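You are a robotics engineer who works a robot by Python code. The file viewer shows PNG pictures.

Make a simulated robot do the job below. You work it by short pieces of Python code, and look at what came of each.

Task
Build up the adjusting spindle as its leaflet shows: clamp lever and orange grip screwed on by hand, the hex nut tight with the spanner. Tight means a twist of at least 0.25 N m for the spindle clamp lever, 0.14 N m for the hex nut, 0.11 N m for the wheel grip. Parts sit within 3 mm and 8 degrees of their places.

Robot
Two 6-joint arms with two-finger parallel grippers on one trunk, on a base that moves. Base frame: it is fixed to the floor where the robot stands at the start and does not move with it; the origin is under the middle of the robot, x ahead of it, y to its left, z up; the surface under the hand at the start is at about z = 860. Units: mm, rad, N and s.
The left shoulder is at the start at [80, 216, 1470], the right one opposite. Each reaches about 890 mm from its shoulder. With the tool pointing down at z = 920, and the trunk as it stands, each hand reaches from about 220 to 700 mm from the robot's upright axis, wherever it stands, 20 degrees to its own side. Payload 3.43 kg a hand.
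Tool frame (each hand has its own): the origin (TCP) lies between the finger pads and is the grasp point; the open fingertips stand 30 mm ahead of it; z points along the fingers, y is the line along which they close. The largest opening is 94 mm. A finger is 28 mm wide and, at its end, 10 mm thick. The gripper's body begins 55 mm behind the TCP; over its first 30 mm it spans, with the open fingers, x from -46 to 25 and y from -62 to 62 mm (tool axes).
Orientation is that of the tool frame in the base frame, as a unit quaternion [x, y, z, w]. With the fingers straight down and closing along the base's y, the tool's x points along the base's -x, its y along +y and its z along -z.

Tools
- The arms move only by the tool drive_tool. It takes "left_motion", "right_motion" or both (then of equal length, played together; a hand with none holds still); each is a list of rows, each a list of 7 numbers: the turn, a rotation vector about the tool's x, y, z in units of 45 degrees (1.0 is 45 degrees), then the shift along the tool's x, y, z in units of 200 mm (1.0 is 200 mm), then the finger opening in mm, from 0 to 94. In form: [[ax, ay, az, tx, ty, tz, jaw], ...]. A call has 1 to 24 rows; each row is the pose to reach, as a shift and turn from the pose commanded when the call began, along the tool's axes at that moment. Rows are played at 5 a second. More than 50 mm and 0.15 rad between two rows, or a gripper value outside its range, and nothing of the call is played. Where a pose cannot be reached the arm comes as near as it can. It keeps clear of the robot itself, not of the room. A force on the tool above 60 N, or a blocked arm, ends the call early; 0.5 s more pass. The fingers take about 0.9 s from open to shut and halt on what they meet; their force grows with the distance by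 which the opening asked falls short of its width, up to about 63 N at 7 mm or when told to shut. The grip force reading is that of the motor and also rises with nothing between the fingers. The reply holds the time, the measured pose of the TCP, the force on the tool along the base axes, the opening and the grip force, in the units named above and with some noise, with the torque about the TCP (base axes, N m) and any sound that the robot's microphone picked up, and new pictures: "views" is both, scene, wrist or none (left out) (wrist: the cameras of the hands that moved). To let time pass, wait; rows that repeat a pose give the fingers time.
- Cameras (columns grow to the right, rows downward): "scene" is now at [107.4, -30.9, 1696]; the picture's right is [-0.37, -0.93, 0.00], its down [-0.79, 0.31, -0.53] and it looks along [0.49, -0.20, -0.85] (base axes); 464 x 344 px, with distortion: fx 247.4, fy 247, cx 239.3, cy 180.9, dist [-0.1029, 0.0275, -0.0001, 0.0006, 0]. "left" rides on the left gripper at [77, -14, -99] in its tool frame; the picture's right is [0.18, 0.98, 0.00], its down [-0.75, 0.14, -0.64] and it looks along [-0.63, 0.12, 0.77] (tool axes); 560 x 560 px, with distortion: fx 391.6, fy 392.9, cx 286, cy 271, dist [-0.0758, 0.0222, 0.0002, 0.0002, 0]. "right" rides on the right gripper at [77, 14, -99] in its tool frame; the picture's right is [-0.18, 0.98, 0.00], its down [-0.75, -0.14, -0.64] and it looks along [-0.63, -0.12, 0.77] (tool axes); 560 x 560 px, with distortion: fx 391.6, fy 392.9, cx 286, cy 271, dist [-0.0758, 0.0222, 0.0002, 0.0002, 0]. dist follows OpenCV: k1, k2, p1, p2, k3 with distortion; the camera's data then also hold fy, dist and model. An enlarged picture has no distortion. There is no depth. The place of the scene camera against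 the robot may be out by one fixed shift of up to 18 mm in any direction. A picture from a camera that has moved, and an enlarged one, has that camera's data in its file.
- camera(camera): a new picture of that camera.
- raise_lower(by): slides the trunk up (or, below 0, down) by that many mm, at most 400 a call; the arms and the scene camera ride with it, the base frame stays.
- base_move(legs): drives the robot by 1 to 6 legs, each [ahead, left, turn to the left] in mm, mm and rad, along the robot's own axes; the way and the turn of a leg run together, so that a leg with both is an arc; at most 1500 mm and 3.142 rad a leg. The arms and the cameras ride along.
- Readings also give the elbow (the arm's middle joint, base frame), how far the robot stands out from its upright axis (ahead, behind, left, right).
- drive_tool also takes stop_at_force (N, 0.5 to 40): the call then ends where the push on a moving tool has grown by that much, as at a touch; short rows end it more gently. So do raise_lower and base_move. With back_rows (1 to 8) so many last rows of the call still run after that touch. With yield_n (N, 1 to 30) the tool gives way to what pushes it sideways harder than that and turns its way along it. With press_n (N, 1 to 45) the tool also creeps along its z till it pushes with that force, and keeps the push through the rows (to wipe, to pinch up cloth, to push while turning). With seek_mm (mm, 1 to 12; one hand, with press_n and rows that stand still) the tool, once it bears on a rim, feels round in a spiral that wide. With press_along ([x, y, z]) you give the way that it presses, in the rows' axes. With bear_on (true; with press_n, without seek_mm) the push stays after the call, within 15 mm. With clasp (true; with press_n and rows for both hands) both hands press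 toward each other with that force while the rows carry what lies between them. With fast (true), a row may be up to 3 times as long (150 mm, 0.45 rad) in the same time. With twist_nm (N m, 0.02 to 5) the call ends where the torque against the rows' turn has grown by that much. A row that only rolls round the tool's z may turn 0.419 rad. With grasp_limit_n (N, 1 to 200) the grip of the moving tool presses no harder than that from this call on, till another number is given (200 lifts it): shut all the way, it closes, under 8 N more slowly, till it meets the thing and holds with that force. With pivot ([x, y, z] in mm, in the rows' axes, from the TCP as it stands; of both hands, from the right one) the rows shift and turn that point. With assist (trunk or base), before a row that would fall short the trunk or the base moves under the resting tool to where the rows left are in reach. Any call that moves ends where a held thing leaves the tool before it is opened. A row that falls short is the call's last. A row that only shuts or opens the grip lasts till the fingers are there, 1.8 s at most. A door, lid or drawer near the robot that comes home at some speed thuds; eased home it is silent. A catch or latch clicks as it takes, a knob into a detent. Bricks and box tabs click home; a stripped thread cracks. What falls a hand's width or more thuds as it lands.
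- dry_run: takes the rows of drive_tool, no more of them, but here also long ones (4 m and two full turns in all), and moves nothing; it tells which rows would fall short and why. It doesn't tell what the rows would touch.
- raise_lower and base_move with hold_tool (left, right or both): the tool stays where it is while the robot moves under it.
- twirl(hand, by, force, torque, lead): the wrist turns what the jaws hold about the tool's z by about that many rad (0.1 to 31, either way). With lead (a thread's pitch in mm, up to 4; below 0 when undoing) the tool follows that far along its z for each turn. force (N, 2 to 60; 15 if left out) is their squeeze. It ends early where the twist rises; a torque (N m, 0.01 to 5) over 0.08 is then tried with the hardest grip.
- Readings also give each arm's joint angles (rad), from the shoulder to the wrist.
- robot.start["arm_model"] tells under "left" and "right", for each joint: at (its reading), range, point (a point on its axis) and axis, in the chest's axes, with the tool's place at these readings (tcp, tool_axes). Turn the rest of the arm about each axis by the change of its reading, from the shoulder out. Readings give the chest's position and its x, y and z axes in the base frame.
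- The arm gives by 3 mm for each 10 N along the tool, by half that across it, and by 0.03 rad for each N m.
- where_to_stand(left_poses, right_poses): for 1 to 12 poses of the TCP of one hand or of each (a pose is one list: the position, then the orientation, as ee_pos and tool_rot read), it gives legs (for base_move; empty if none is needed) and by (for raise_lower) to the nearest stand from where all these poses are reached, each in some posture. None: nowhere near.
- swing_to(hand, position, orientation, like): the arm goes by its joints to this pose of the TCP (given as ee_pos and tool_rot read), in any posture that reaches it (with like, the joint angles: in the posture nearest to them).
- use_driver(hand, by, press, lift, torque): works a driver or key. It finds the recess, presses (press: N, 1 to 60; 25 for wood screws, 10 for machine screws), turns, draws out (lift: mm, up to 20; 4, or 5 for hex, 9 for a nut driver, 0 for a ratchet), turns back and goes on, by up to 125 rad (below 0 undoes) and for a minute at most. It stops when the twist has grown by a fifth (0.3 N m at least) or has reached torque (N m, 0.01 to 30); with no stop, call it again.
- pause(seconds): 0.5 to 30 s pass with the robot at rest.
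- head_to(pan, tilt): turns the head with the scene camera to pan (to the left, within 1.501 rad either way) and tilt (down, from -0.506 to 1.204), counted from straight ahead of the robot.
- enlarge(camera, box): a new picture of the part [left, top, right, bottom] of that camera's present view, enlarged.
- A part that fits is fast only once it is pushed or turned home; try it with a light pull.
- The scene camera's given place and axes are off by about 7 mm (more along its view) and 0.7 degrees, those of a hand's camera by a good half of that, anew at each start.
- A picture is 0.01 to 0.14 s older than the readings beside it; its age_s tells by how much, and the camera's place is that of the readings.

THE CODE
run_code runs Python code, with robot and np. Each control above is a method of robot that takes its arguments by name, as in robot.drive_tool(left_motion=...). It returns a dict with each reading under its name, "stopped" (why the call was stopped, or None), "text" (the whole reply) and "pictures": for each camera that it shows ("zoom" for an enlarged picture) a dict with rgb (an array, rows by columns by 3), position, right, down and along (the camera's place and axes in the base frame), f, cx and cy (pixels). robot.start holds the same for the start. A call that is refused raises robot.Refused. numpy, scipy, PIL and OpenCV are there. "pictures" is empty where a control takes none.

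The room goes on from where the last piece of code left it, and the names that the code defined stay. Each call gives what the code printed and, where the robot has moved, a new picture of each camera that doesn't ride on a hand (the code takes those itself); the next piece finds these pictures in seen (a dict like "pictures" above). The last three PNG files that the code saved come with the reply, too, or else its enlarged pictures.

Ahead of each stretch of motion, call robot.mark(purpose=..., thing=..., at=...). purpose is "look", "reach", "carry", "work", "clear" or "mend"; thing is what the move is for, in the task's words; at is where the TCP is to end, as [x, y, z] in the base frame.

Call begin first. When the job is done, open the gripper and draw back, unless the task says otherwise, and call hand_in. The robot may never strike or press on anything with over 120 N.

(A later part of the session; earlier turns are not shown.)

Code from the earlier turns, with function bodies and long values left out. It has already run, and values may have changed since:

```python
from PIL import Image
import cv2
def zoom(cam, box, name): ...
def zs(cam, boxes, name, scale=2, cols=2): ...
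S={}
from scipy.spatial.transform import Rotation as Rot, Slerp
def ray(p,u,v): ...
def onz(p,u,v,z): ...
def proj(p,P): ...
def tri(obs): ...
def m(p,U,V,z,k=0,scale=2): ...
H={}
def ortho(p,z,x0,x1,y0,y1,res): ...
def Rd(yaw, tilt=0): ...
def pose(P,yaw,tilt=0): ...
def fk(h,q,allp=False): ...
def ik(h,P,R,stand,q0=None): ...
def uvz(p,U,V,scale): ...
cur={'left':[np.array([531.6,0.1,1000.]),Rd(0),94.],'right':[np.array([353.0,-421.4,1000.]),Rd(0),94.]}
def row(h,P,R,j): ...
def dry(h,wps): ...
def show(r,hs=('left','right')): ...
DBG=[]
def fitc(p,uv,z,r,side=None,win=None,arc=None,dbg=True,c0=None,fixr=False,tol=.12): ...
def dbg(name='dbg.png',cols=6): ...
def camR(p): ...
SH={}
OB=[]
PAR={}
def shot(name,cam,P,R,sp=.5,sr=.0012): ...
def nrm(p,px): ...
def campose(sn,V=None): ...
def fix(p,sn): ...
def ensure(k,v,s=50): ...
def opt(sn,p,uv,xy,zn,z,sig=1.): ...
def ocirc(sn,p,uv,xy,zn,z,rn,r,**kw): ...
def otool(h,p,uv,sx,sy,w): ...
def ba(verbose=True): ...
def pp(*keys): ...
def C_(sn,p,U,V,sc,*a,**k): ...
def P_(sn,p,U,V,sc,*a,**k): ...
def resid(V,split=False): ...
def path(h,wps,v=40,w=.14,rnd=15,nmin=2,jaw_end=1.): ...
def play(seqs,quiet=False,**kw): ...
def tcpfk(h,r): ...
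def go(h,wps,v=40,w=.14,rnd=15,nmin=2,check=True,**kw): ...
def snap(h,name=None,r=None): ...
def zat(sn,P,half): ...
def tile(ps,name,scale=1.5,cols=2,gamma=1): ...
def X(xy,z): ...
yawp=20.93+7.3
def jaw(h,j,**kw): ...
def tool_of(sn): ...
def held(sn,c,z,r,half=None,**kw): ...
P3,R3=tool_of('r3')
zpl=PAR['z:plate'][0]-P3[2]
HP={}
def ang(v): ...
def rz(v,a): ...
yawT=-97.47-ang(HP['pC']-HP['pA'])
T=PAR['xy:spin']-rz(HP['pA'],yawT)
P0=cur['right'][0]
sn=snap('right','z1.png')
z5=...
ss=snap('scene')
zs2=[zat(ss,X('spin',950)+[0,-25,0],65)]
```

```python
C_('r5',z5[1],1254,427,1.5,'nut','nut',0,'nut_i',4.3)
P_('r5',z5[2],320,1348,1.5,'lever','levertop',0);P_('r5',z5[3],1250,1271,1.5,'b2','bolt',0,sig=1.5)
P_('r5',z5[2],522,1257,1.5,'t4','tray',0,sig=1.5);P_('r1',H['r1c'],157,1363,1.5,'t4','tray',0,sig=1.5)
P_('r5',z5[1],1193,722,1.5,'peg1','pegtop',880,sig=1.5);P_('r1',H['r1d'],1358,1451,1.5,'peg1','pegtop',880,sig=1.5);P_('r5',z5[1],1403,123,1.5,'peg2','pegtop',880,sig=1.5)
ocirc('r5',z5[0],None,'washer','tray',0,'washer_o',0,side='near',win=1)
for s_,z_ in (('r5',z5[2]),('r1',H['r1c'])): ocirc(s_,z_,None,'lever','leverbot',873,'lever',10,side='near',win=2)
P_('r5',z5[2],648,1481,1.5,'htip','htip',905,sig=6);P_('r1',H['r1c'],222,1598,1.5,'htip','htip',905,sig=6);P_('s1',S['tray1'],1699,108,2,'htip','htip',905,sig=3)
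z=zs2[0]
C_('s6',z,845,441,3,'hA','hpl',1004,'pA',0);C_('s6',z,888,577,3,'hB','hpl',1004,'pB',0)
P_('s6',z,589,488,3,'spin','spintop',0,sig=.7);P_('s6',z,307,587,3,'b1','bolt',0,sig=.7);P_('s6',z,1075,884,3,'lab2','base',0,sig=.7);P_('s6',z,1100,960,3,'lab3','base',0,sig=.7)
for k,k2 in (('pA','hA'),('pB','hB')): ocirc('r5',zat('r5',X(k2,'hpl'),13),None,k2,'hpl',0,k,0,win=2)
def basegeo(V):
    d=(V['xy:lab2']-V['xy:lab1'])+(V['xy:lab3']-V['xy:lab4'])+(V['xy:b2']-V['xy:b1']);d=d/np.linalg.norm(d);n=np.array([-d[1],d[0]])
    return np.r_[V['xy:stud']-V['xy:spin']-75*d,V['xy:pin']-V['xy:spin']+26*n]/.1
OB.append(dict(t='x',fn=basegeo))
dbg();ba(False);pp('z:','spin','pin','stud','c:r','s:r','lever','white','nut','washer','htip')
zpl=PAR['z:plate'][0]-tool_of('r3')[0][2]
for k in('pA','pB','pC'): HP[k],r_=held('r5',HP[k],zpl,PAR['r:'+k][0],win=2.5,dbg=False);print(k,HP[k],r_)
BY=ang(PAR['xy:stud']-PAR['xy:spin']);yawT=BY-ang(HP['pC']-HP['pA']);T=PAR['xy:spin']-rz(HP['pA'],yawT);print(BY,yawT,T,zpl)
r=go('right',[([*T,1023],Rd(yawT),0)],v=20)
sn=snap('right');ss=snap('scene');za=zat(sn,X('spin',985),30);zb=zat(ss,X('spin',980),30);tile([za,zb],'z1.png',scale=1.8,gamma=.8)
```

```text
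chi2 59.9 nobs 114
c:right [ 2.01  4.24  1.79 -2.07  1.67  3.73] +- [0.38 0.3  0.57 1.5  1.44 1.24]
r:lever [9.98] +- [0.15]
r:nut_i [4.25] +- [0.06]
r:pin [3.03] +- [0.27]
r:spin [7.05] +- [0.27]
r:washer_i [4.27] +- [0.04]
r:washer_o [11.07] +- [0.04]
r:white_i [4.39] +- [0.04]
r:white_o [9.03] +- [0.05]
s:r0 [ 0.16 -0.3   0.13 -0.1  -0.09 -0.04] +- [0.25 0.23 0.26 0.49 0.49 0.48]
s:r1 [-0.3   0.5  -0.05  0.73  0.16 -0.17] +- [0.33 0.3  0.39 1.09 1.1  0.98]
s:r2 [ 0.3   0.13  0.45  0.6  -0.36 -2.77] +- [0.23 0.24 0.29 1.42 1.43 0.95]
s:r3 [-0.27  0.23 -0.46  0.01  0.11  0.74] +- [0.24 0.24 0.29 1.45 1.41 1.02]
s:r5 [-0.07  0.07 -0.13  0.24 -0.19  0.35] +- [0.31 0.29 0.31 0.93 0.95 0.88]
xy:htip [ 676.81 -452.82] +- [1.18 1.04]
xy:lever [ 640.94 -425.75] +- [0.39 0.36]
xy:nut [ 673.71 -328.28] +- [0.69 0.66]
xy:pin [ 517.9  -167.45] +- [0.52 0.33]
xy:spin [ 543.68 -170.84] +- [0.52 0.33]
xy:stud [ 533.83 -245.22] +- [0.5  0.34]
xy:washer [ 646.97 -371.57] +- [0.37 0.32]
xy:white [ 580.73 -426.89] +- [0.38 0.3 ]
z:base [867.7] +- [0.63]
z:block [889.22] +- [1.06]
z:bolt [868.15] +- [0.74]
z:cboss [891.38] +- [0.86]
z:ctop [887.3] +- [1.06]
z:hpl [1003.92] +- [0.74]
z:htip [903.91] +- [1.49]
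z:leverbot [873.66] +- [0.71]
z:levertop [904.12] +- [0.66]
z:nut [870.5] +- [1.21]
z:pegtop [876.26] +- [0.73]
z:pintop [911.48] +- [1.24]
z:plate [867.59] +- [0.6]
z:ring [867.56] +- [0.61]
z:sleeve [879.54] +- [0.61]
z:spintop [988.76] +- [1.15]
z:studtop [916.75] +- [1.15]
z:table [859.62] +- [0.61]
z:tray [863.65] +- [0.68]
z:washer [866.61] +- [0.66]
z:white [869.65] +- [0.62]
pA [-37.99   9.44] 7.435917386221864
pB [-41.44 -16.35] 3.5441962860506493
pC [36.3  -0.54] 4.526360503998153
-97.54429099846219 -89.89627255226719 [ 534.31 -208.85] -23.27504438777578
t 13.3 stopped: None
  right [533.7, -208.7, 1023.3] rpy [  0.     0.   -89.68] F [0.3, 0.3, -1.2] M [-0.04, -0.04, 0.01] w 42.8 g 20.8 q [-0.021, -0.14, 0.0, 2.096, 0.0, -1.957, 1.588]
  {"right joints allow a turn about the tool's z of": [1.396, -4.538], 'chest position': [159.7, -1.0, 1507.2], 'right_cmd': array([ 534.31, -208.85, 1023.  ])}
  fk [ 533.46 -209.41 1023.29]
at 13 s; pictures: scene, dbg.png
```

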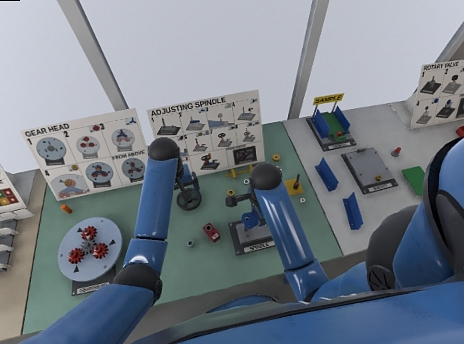

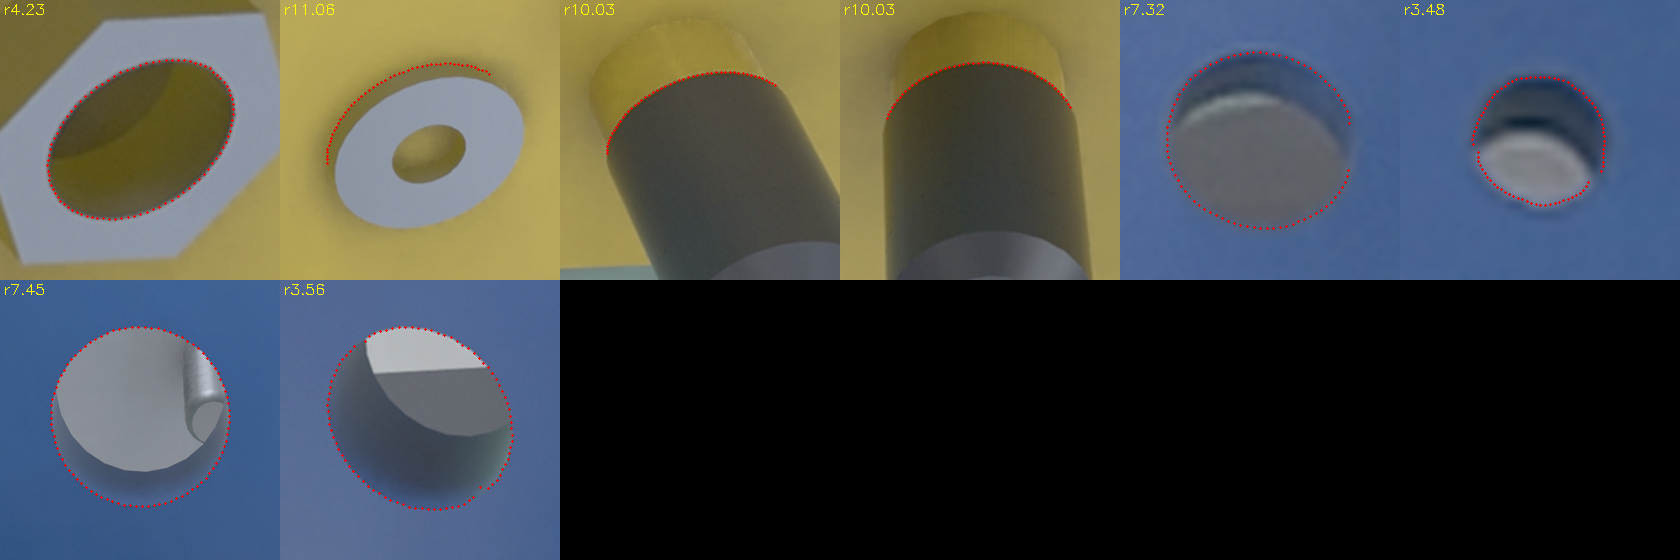

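```python
tile([za,zb],'a1.png',scale=1.8,gamma=.8)
print(fitc(fix(za,sn),None,PAR['z:spintop'][0],2.8,c0=PAR['xy:spin'],win=1.2)[:2])
P,R=tool_of(sn);print(P+(R*Rd(0).inv()).apply([*HP['pA'],zpl]));dbg()
```

```text
(array([ 542.96, -171.18]), np.float64(2.9427774002090303))
[ 542.68 -171.37 1000.  ]
at 13 s; pictures: dbg.png
```

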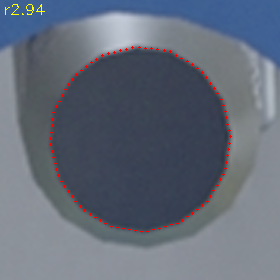

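```python
tile([za,zb],'a1.png',scale=1.5,gamma=.8)
ocirc(sn,za,None,'spin','spintop',0,'tip',2.95,win=1.2,dbg=False)
z=zat(sn,X('washer','washer'),20);print(ocirc(sn,z,None,'washer','washer',0,'washer_o',0,win=2,dbg=False),PAR['xy:washer'])
z=zat(sn,X('nut','nut'),20);print(ocirc(sn,z,None,'nut','nut',0,'nut_i',0,win=1.5,dbg=False),PAR['xy:nut'])
r=go('right',[([*(T+[-.4,-.2]),951],Rd(yawT),0)],v=10,stop_at_force=5)
sn=snap('right','a2.png')
for k in('pA','pB','pC'): print(k,held(sn,HP[k],zpl,PAR['r:'+k][0],win=1.5,dbg=False),HP[k])
za=zat(sn,X('pin',915),14);zb=zat(sn,X('stud',920),14);tile([za,zb],'a3.png',gamma=.7)
```

```text
(array([ 645.88, -371.4 ]), np.float64(11.029700010182063)) [ 646.97 -371.57]
(array([ 672.63, -328.23]), np.float64(4.238354644915706)) [ 673.71 -328.28]
t 16.7 stopped: None
  right [533.9, -208.1, 951.5] rpy [  0.     0.   -89.68] F [-1.1, -0.3, -1.9] M [-0.02, -0.02, 0.0] w 42.8 g 20.7 q [-0.023, -0.169, 0.0, 1.895, 0.0, -1.728, 1.59]
  {"right joints allow a turn about the tool's z of": [1.396, -4.538], 'chest position': [159.8, -1.0, 1507.2], 'right_cmd': array([ 533.91, -209.05,  951.  ])}
  fk [ 533.97 -208.81  951.34]
pA (array([-37.69,   9.41]), np.float64(7.644810461700198)) [-37.99   9.44]
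pB (array([-41.43, -16.34]), np.float64(3.544668296709631)) [-41.44 -16.35]
pC (array([36.31, -0.52]), np.float64(4.52590393667751)) [36.3  -0.54]
at 17 s; pictures: scene, a1.png, a2.png, a3.png
```

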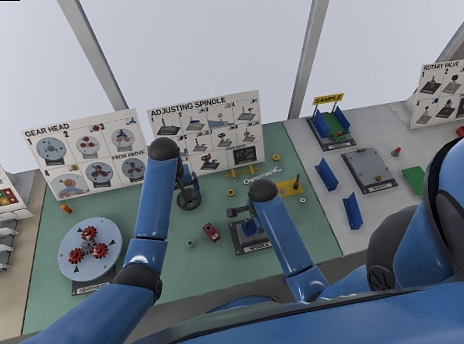

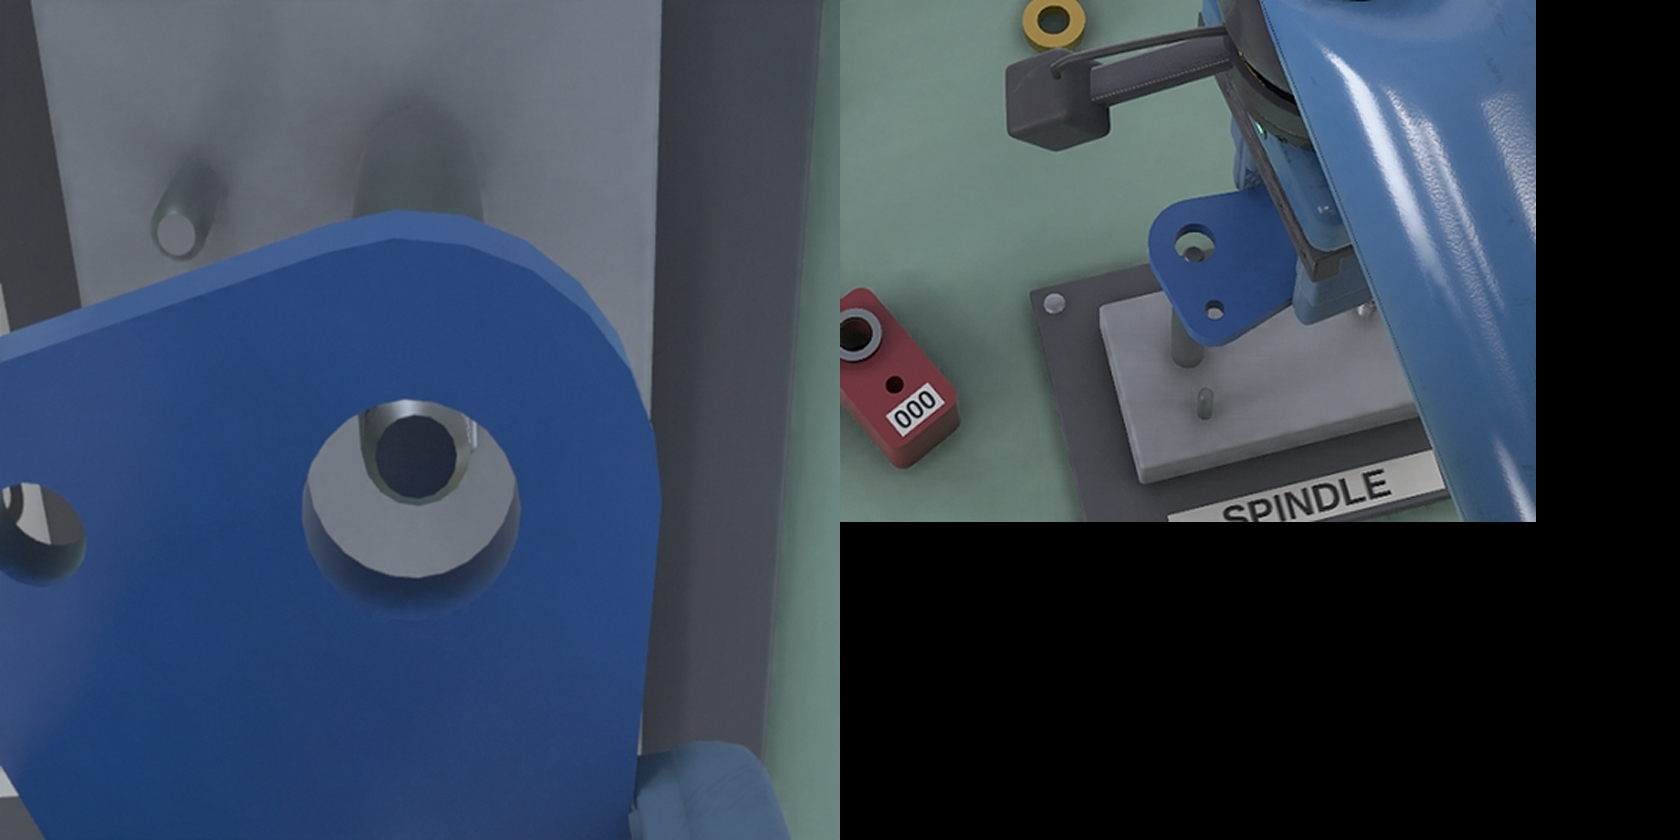

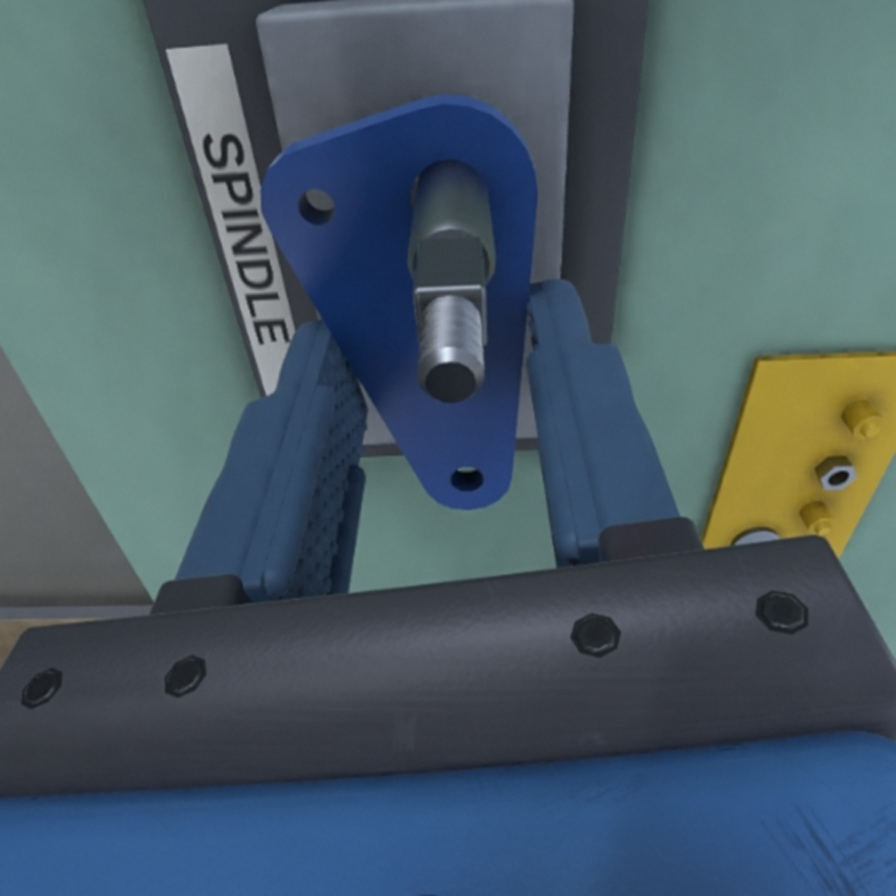

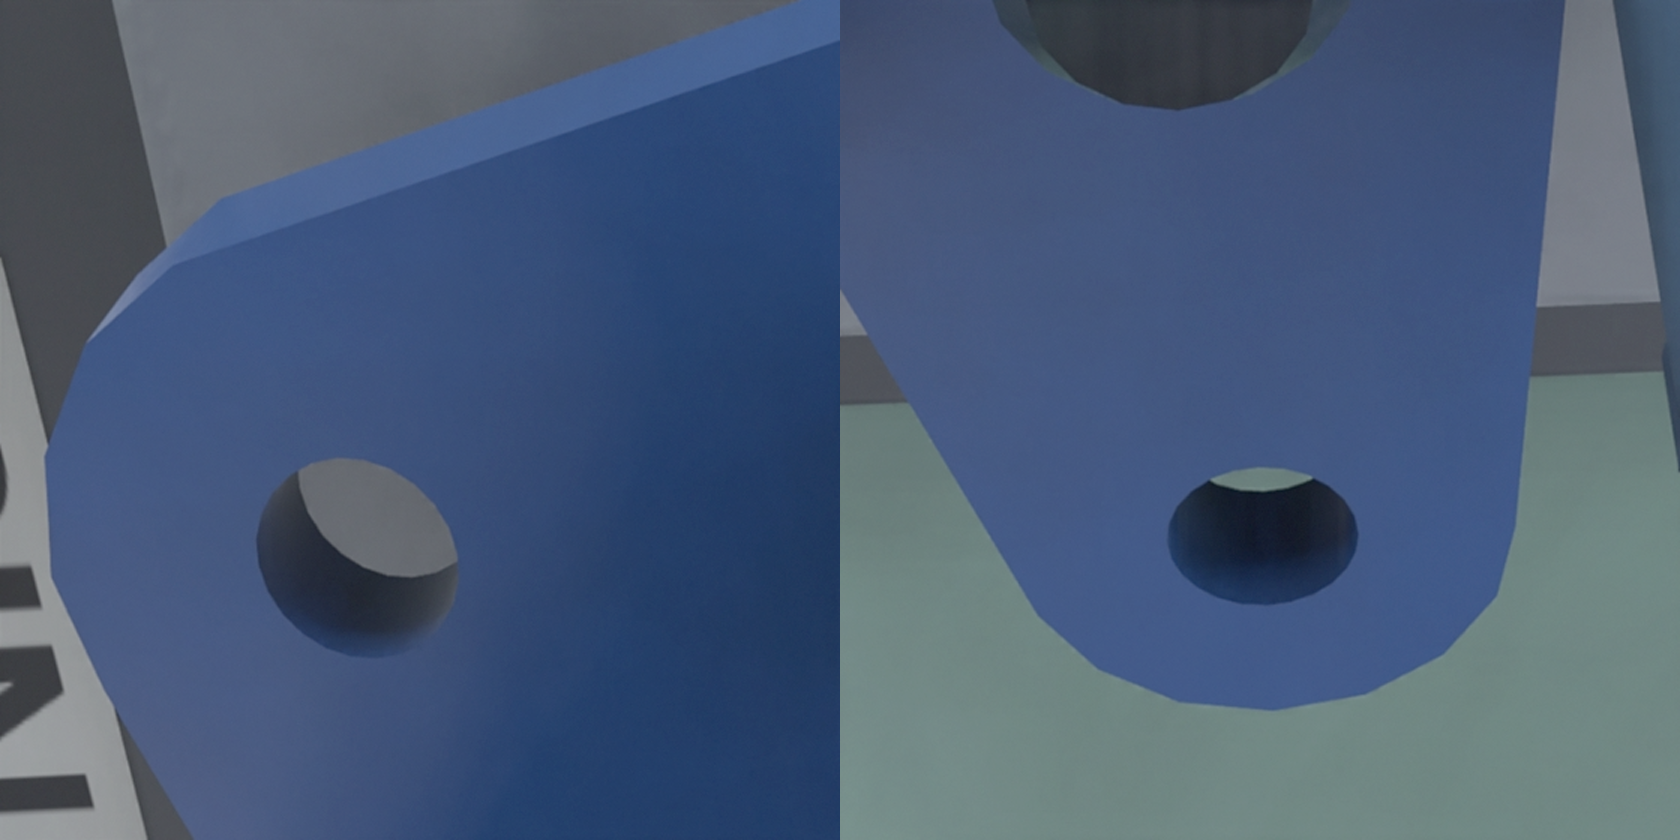

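```python
sn9=sn
zt=zat(sn,X('spin',975),18);zl=zat(sn,(X('lab1','base')+X('lab4','base'))/2,18);tile([zt,zl],'a1.png',gamma=.7)
print(ocirc(sn,zt,None,'spin','spintop',0,'tip',2.95,win=.7),PAR['xy:spin'])
z=zat(sn,X('nut','nut'),20);print(ocirc(sn,z,None,'nut','nut',0,'nut_i',0,win=1.5),PAR['xy:nut']);dbg()
r=go('right',[([*(T+[-.4,-.2]),919.5],Rd(yawT),0)],v=8,stop_at_force=4)
sn=snap('right','a2.png')
for k in('pB',): print(k,held(sn,HP[k],zpl,PAR['r:'+k][0],win=1.,dbg=False),HP[k])
```

```text
(array([ 543.75, -171.01]), np.float64(2.954338968457364)) [ 543.68 -170.84]
(array([ 673.29, -327.92]), np.float64(4.23498051668881)) [ 673.71 -328.28]
t 18.6 stopped: None
  right [533.4, -209.0, 919.8] rpy [  0.     0.   -89.68] F [-0.1, 0.1, 0.8] M [0.0, 0.02, 0.03] w 42.8 g 21.0 q [-0.021, -0.169, 0.0, 1.801, 0.0, -1.632, 1.587]
  {"right joints allow a turn about the tool's z of": [1.396, -4.538], 'chest position': [159.6, -0.9, 1507.3], 'right_cmd': array([ 533.91, -209.05,  919.5 ])}
  fk [ 534.17 -209.39  921.29]
pB (array([-41.38, -16.38]), np.float64(3.596076890034993)) [-41.44 -16.35]
at 19 s; pictures: scene, a1.png, dbg.png, a2.png
```

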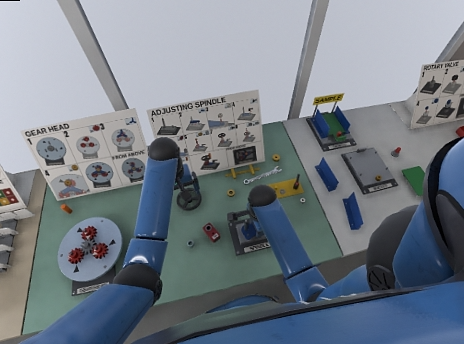

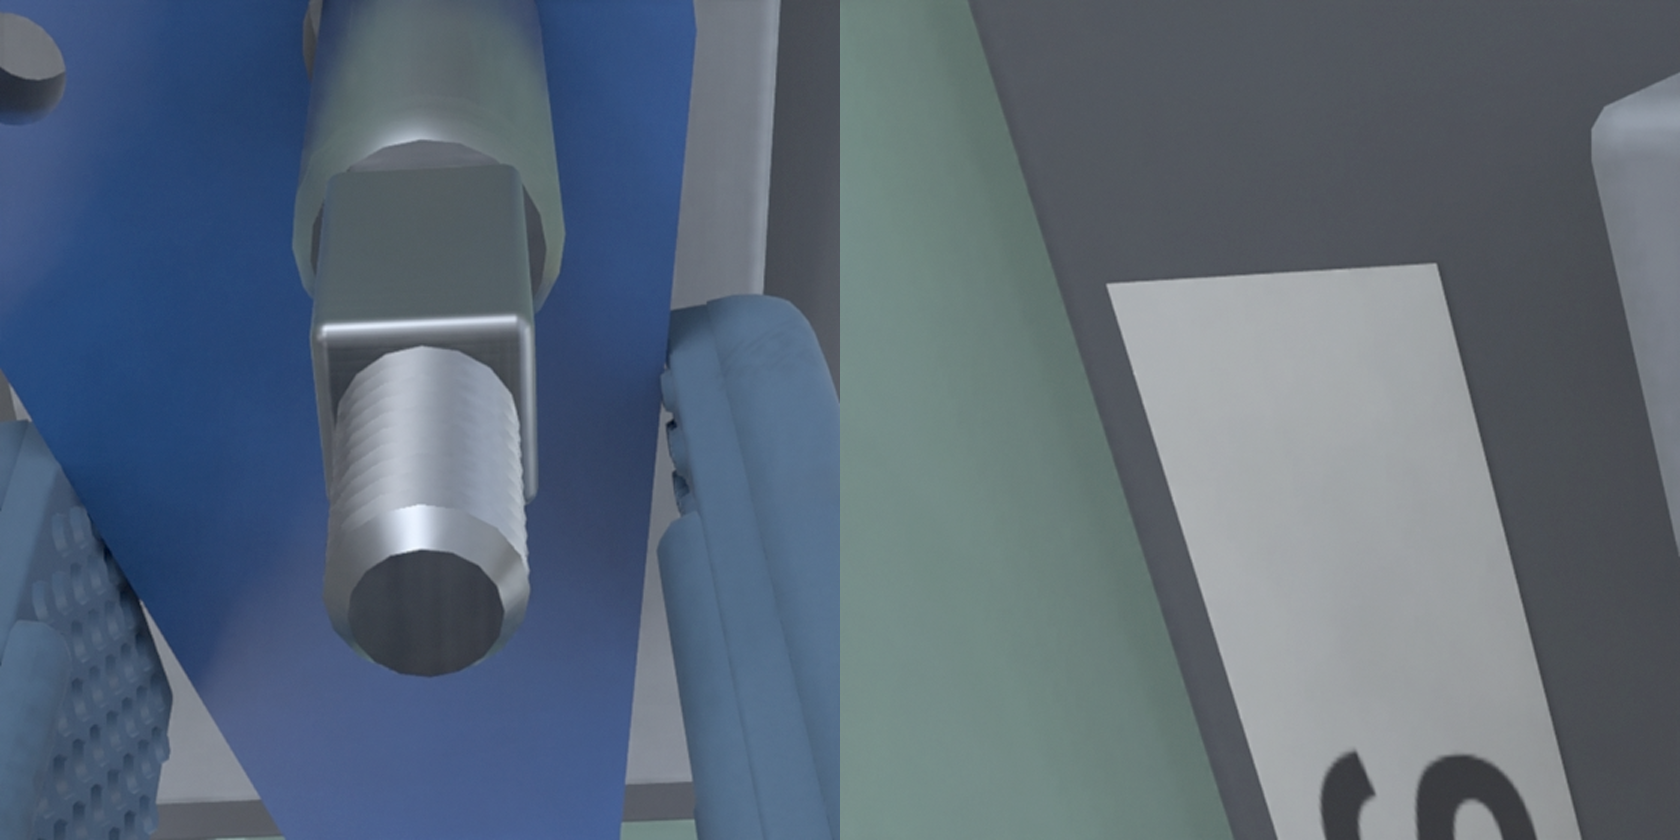

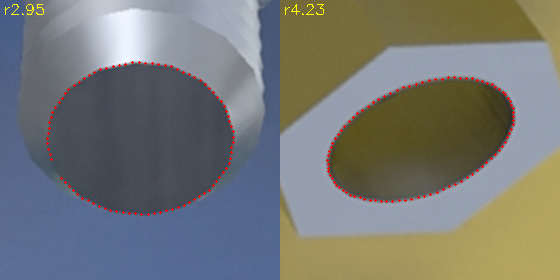

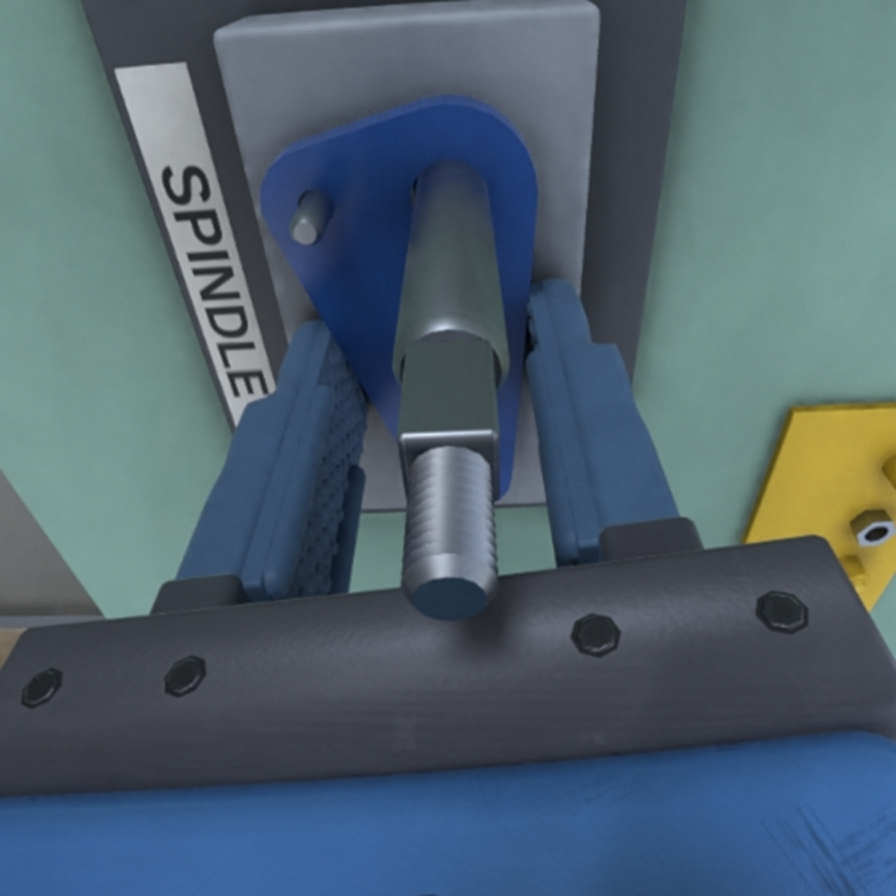

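```python
P_(sn9,zl,1107,284,1.5,'lab4','base',0);P_(sn9,zl,1437,263,1.5,'lab1','base',0)
zt2=zat(sn,X('spin',978),14);print(ocirc(sn,zt2,None,'spin','spintop',0,'tip',2.95,win=.6),PAR['xy:spin']);sn10=sn
z=zat(sn,X('pin','pintop'),12);print(ocirc(sn,z,None,'pin','pintop',0,'pintip',2.,win=.6),PAR['xy:pin'])
opt(sn,H[sn],((115+.5)/1.6-.5,(68+.5)/1.6-.5),'lab4','base',0,sig=.8);opt(sn,H[sn],((186+.5)/1.6-.5,(62.5+.5)/1.6-.5),'lab1','base',0,sig=.8)
tile([zt2],'a1.png',gamma=.7);dbg();ba(False);pp('spin','stud','pin','block','white','table','c:r','s:r')
W=PAR['xy:white'].copy()
robot.mark(purpose='clear',thing='blue clamp plate',at=[535,-215,975])
r=jaw('right',54)
robot.mark(purpose='reach',thing='white spacer',at=[*W,891])
P0=cur['right'][0]
r=go('right',[(P0+[0,-1,55],Rd(yawT),54),([W[0]-6,W[1]+30,960],Rd(-55),38),([*W,922],Rd(-50),36)],rnd=12)
sn=snap('right','a2.png')
z=zat(sn,X('white','white'),15);print(ocirc(sn,z,None,'white','white',0,'white_o',0,win=1.5,dbg=False),ocirc(sn,z,None,'white','white',0,'white_i',0,win=1.5,dbg=False),PAR['xy:white'])
```

```text
(array([ 543.93, -171.46]), np.float64(2.9986293721231045)) [ 543.68 -170.84]
(array([ 517.97, -167.94]), np.float64(2.0228296962061303)) [ 517.9  -167.45]
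chi2 69.7 nobs 125
c:right [ 2.1   4.12  1.61 -1.74  2.34  4.22] +- [0.31 0.22 0.49 1.3  1.04 1.06]
r:pin [2.99] +- [0.24]
r:pintip [2.01] +- [0.04]
r:spin [7.03] +- [0.26]
r:white_i [4.39] +- [0.04]
r:white_o [9.03] +- [0.05]
s:r0 [ 0.19 -0.38  0.08 -0.16 -0.06 -0.05] +- [0.24 0.23 0.26 0.49 0.49 0.48]
s:r1 [-0.26  0.41 -0.2   0.58  0.22 -0.22] +- [0.32 0.29 0.35 1.08 1.08 0.97]
s:r10 [-0.37  0.11 -0.09 -0.04  0.23  0.28] +- [0.19 0.2  0.25 0.95 0.85 0.97]
s:r2 [ 0.32  0.17  0.4   0.45 -0.44 -2.85] +- [0.22 0.23 0.25 1.4  1.43 0.93]
s:r3 [-0.27  0.29 -0.49  0.03  0.1   0.69] +- [0.23 0.23 0.25 1.45 1.41 1.01]
s:r5 [-0.22 -0.08 -0.23  0.44  0.3   0.12] +- [0.24 0.23 0.28 0.83 0.86 0.79]
s:r7 [ 0.54  0.14  0.12 -0.41 -0.49  0.22] +- [0.19 0.2  0.28 0.79 0.86 0.74]
s:r9 [-0.12  0.08  0.23  0.14 -0.61 -0.21] +- [0.18 0.18 0.21 0.79 0.76 0.74]
xy:pin [ 517.73 -167.53] +- [0.21 0.25]
xy:spin [ 543.53 -170.92] +- [0.21 0.25]
xy:stud [ 533.65 -245.29] +- [0.22 0.26]
xy:white [ 580.55 -426.87] +- [0.31 0.26]
z:block [889.48] +- [0.79]
z:pintop [912.1] +- [0.55]
z:spintop [989.07] +- [0.51]
z:studtop [917.03] +- [0.78]
z:table [859.74] +- [0.51]
z:white [869.77] +- [0.53]
t 19.4 stopped: None
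  right [533.7, -209.1, 919.5] rpy [  0.     0.   -89.68] F [0.3, 0.0, -0.3] M [0.02, 0.03, 0.01] w 54.2 g 0.2 q [-0.021, -0.169, 0.0, 1.799, 0.0, -1.63, 1.587]
  {'left_mean force': [0.07, 0.29, 0.1], 'right_mean force': [0.05, -0.07, 0.42], "right joints allow a turn about the tool's z of": [1.396, -4.538], 'chest position': [159.7, -0.9, 1507.2], 'right_cmd': array([ 533.91, -209.05,  919.5 ])}
  fk [ 534.13 -209.39  920.65]
t 21.7 stopped: None
  right [579.4, -425.8, 922.3] rpy [ -0.3    0.11 -50.05] F [-0.8, 0.7, -0.2] M [-0.01, -0.03, 0.01] w 35.7 g 0.1 q [0.553, 0.127, 0.0, 1.482, -0.003, -1.613, 0.321]
  {"right joints allow a turn about the tool's z of": [2.618, -3.316], 'chest position': [159.6, -0.8, 1507.3], 'right_cmd': array([ 580.55, -426.87,  922.  ])}
  fk [ 580.29 -426.42  922.66]
(array([ 581.14, -426.96]), np.float64(9.067147895387743)) (array([ 581.15, -426.97]), np.float64(4.4309917826125345)) [ 580.55 -426.87]
at 22 s; pictures: scene, a1.png, dbg.png, a2.png
```

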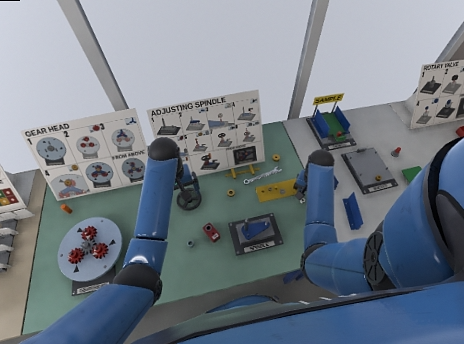

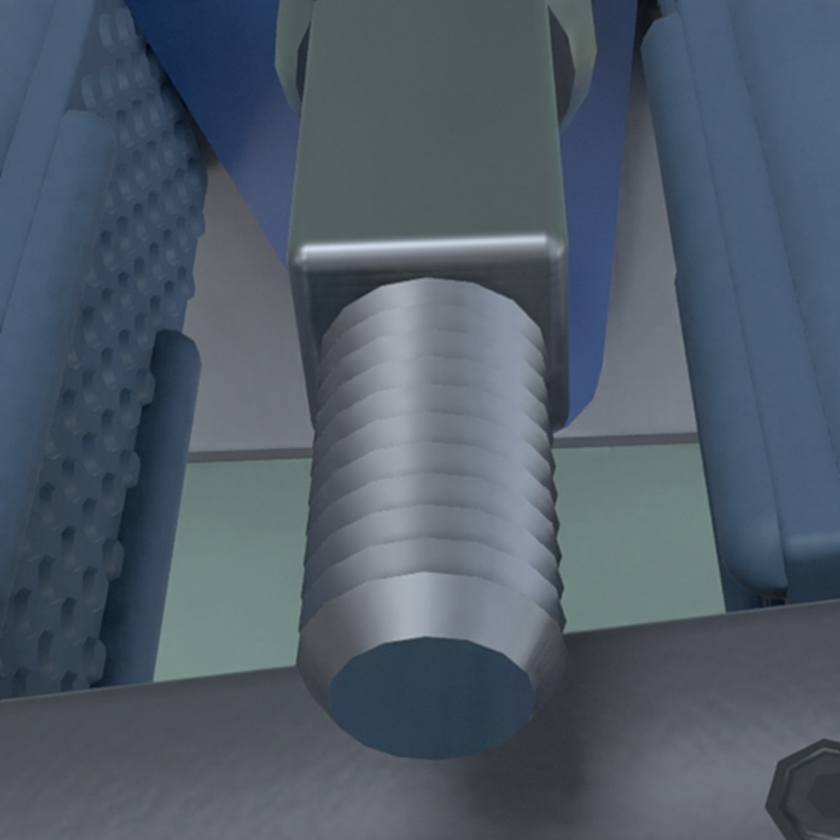

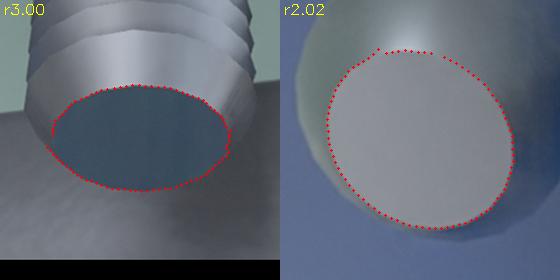

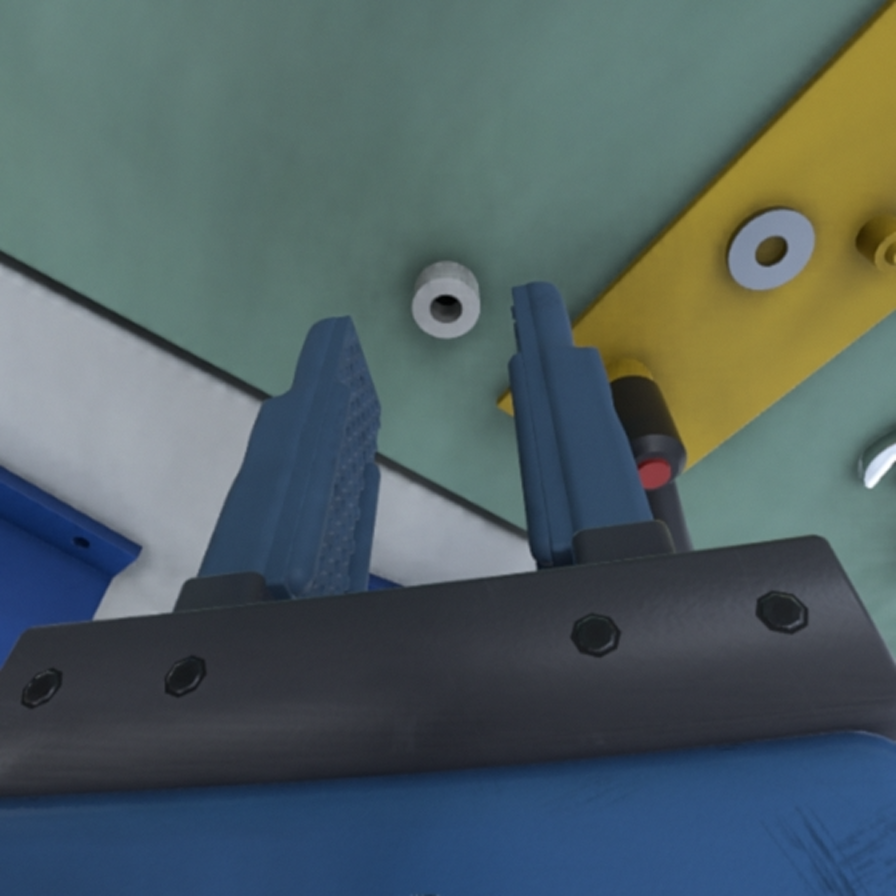

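```python
z=zat(sn,X('washer','washer'),18);ocirc(sn,z,None,'washer','washer',0,'washer_o',0,win=1.5,dbg=False)
ss=snap('scene');zb=zat(ss,X('spin',930)+[0,-35,0],60)
r=go('right',[([*(W+[.4,-.3]),890.5],Rd(-50),30)],v=16)
r=jaw('right',0,grasp_limit_n=20)
sn=snap('right');zw=PAR['z:white'][0]-tool_of(sn)[0][2]
cw,rw=held(sn,[0,0],zw,4.4,win=1.5);print(cw,rw,zw)
ST=PAR['xy:stud'].copy();T=ST-rz(cw,-50)
robot.mark(purpose='carry',thing='white spacer',at=[*T,929])
P0=cur['right'][0]
r=go('right',[(P0+[-2,8,55],Rd(-50),0),([T[0]+8,T[1]-30,962],Rd(-50),0),([*T,960],Rd(-50),0)],rnd=14)
sn=snap('right');print(held(sn,cw,zw,4.4,win=1.))
za=zat(sn,X('stud',915),26);tile([za,zb],'a1.png',gamma=.8);dbg()
```

```text
t 22.9 stopped: None
  right [582.1, -425.6, 890.9] rpy [ -0.11  -0.3  -50.05] F [-0.1, -0.3, -0.4] M [-0.02, 0.01, 0.03] w 30.3 g 0.1 q [0.553, 0.136, 0.0, 1.374, -0.003, -1.504, 0.321]
  {"right joints allow a turn about the tool's z of": [2.618, -3.316], 'chest position': [159.8, -1.0, 1507.2], 'right_cmd': array([ 580.95, -427.17,  890.5 ])}
  fk [ 581.34 -427.06  892.03]
t 24.3 stopped: None
  right [581.9, -425.4, 890.9] rpy [ -0.16  -0.2  -50.05] F [0.8, -0.9, -0.5] M [-0.02, 0.0, 0.01] w 17.2 g 18.1 q [0.553, 0.136, 0.0, 1.374, -0.003, -1.506, 0.321]
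  {'left_mean force': [0.04, 0.11, 0.12], 'right_mean force': [-0.06, 0.09, 0.16], "right joints allow a turn about the tool's z of": [2.618, -3.316], 'chest position': [159.8, -1.0, 1507.2], 'right_cmd': array([ 580.95, -427.17,  890.5 ])}
  fk [ 580.99 -426.84  892.03]
[ 1.75 -0.32] 4.447447806194846 -22.258352563562084
t 26.3 stopped: None
  right [531.8, -242.6, 959.1] rpy [ -0.21  -0.35 -50.05] F [0.0, -0.8, 0.9] M [0.01, 0.0, -0.02] w 16.9 g 16.9 q [0.091, -0.171, 0.0, 1.923, -0.007, -1.751, 0.782]
  {"right joints allow a turn about the tool's z of": [2.094, -3.665], 'chest position': [159.7, -1.0, 1507.2], 'right_cmd': array([ 532.77, -243.75,  960.  ])}
  fk [ 532.19 -243.7   959.7 ]
(array([ 1.77, -0.31]), np.float64(4.466914043001331))
at 26 s; pictures: scene, a1.png, dbg.png
```

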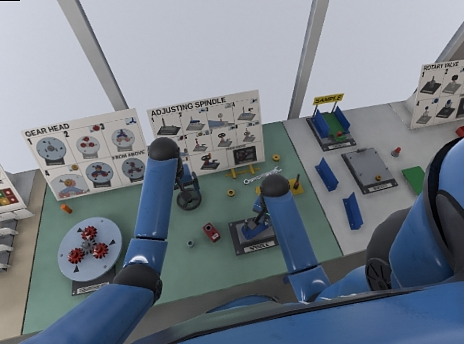

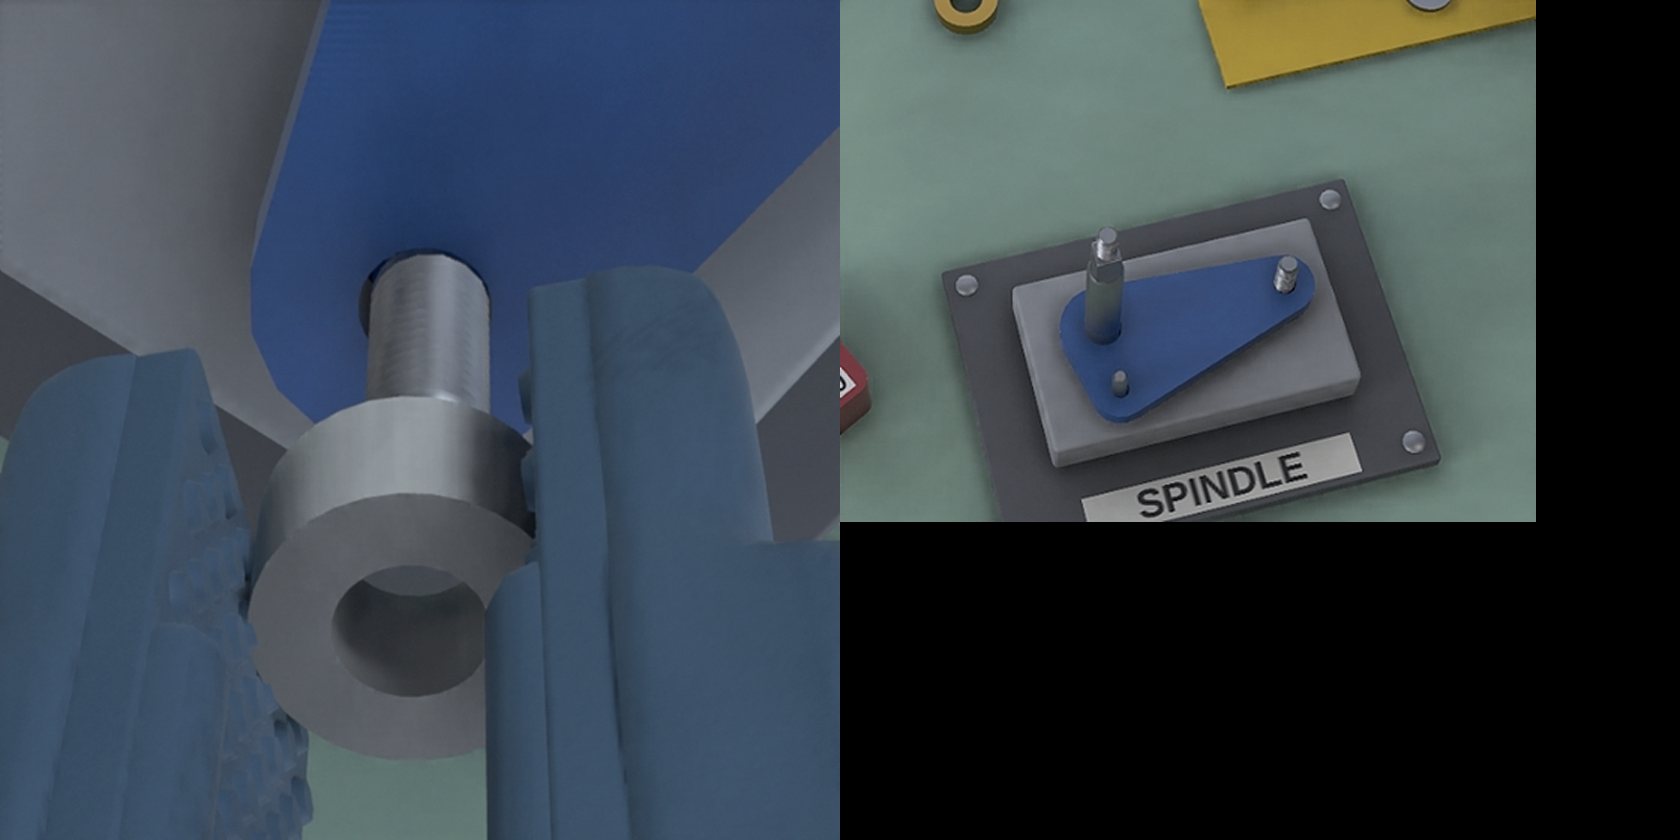

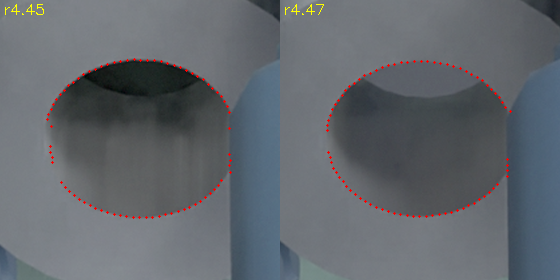

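```python
Image.fromarray(cv2.resize(H[sn]['rgb'],None,fx=1.6,fy=1.6)).save('a2.png')
def held2(sn,c,z,r,**kw):
    # depth from the known radius
    h=SH[sn]['cam'];O=campose('T'+h)[0];c1,r1=held(sn,c,z,r,**kw);C=O+(np.r_[c1,z]-O)*r/r1;return C,r1
print(held2(sn,cw,zw,9.02,arc=[(-100,40),(170,260)],win=.8),held2(sn,cw,zw,9.02,win=.8))
print(fitc(fix(za,sn),None,897.2,4.,c0=ST,win=.6,arc=[(-60,60)],fixr=True)[:2])
for k,zn,rn,hf in (('spin','spintop','tip',8),('pin','pintop','pintip',10)):
    print(k,proj(fix(H[sn],sn),X(k,zn)))
P,R=tool_of(sn);print(P+(R*Rd(0).inv()).apply([*cw,zw]));dbg()
```

```text
(array([  1.25,  -0.16, -21.51]), np.float64(9.077062116823226)) (array([  1.11,  -0.19, -21.3 ]), np.float64(9.093174129889753))
(array([ 533.55, -246.31]), np.float64(4.0))
spin [[522.2  127.36]]
pin [[354.2  -13.73]]
[ 533.08 -245.4   937.45]
at 26 s; pictures: a2.png, dbg.png
```

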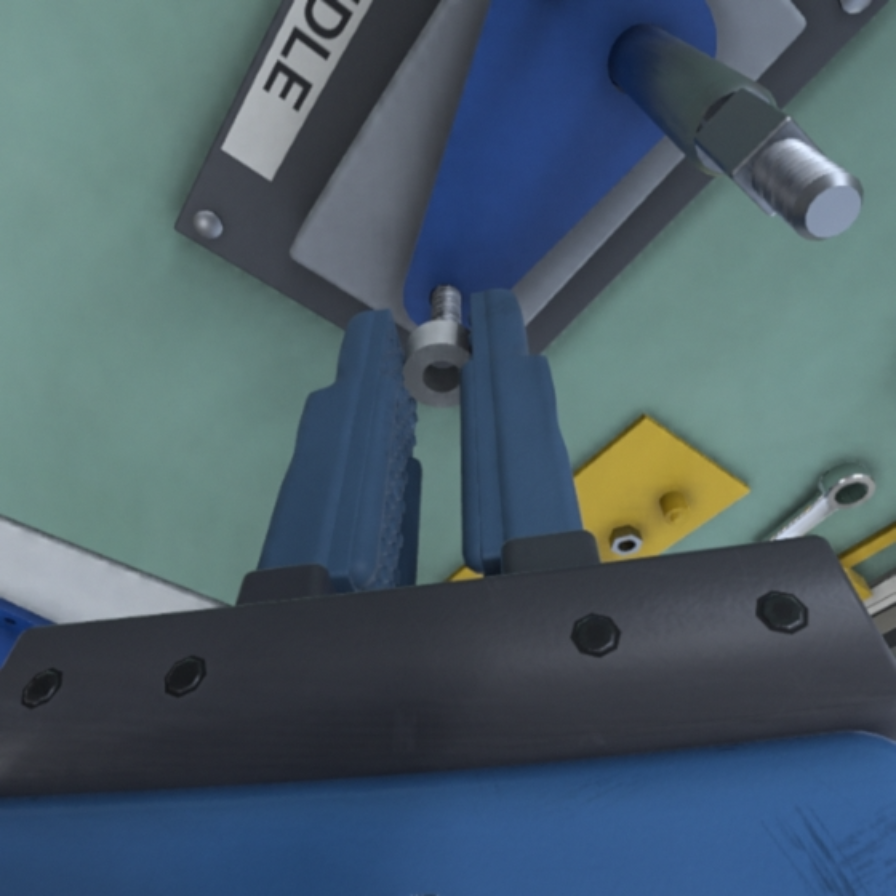

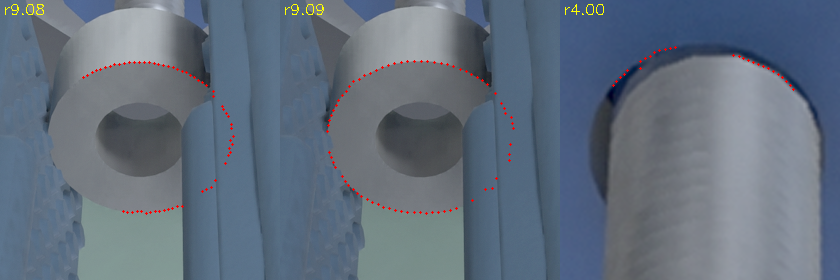

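```python
def inview(sn,P,mg=12):
    u,v=proj(fix(H[sn],sn),P)[0];hh,ww=H[sn]['rgb'].shape[:2];return mg<u<ww-mg and mg<v<hh-mg
def ocorner(sn,k,zn='base'):
    z=zat(sn,X(k,zn),8);g=cv2.cvtColor(z['rgb'],cv2.COLOR_RGB2GRAY);u0=proj(fix(z,sn),X(k,zn))[0];w=25 if SH[sn]['cam']!='scene' else 6
    u=cv2.cornerSubPix(g,np.float32([[u0]]),(w,w),(-1,-1),(3,40,.01))[0,0]
    o=cv2.getRectSubPix(z['rgb'],(70,70),tuple(float(t) for t in u));o=cv2.resize(o,(280,280));cv2.circle(o,(140,140),3,(255,0,0),-1);DBG.append(o)
    opt(sn,z,u,k,zn,0,sig=1.2)
def oc(sn,xy,zn,rn,half=None,**kw):
    r=PAR['r:'+rn][0];z=zat(sn,X(xy,zn),half or r*1.5+3);c,r=ocirc(sn,z,None,xy,zn,0,rn,0,**kw);print('  ',xy,'seen',c,round(r,2),'model',PAR['xy:'+xy]);return z
def world(sn,C):
    P,R=tool_of(sn);return P+(R*Rd(0).inv()).apply(C)
oc(sn,'spin','spintop','tip',win=.8);oc(sn,'nut','nut','nut_i',win=1.5);ocorner(sn,'lab2');ocorner(sn,'lab3');dbg();ba(False);pp('s:'+sn,'stud','c:r')
Cw,_=held2(sn,cw,zw,9.02,win=.8,dbg=False);print(Cw,world(sn,Cw),world(sn,Cw-[0,0,10]))
```

```text
spin seen [ 544.02 -171.7 ] 2.99 model [ 543.53 -170.92]
   nut seen [ 674.15 -329.2 ] 4.24 model [ 673.63 -328.36]
chi2 81.1 nobs 132
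c:right [ 2.26  4.15  1.61 -2.59  2.39  3.9 ] +- [0.27 0.19 0.46 1.1  0.92 0.94]
s:r14 [-0.35  0.63 -0.03  0.14  0.3   0.21] +- [0.17 0.16 0.2  0.83 0.79 0.7 ]
xy:stud [ 533.76 -245.35] +- [0.21 0.24]
z:studtop [917.11] +- [0.76]
[  1.04  -0.18 -21.23] [ 532.38 -244.13  938.45] [ 532.38 -244.2   928.45]
at 26 s; pictures: dbg.png
```

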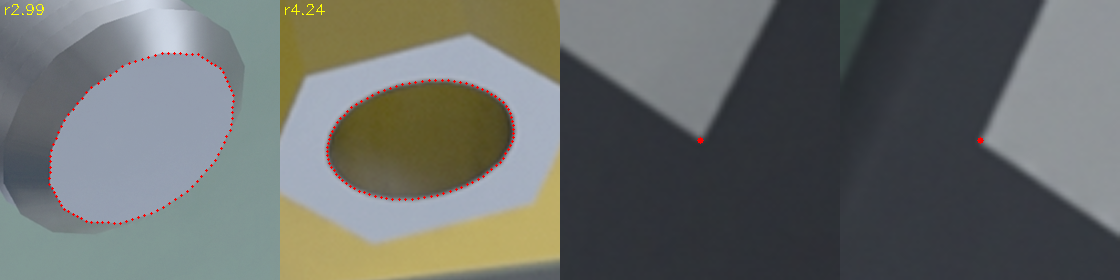

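```python
T=np.array([533.6,-244.75])
r=go('right',[([*T,954],Rd(-50),0),([*T,928],Rd(-50),0)],v=6,rnd=1,stop_at_force=4)
sn=snap('right');za=zat(sn,X('stud',908),22);tile([za],'a1.png',gamma=.8)
oc(sn,'stud','studtop','tip',win=.9);ocorner(sn,'lab2');ocorner(sn,'lab3');dbg()
```

```text
t 28.2 stopped: None
  right [534.0, -244.0, 928.3] rpy [ -0.16  -0.2  -50.05] F [-0.4, -0.7, 0.7] M [-0.02, 0.0, 0.02] w 16.9 g 17.3 q [0.098, -0.168, 0.0, 1.824, -0.003, -1.655, 0.775]
  {"right joints allow a turn about the tool's z of": [2.094, -3.665], 'chest position': [159.5, -0.9, 1507.3], 'right_cmd': array([ 533.6 , -244.75,  928.  ])}
  fk [ 533.68 -245.11  928.94]
   stud seen [ 534.03 -245.67] 3.03 model [ 533.76 -245.35]
at 28 s; pictures: scene, a1.png, dbg.png
```

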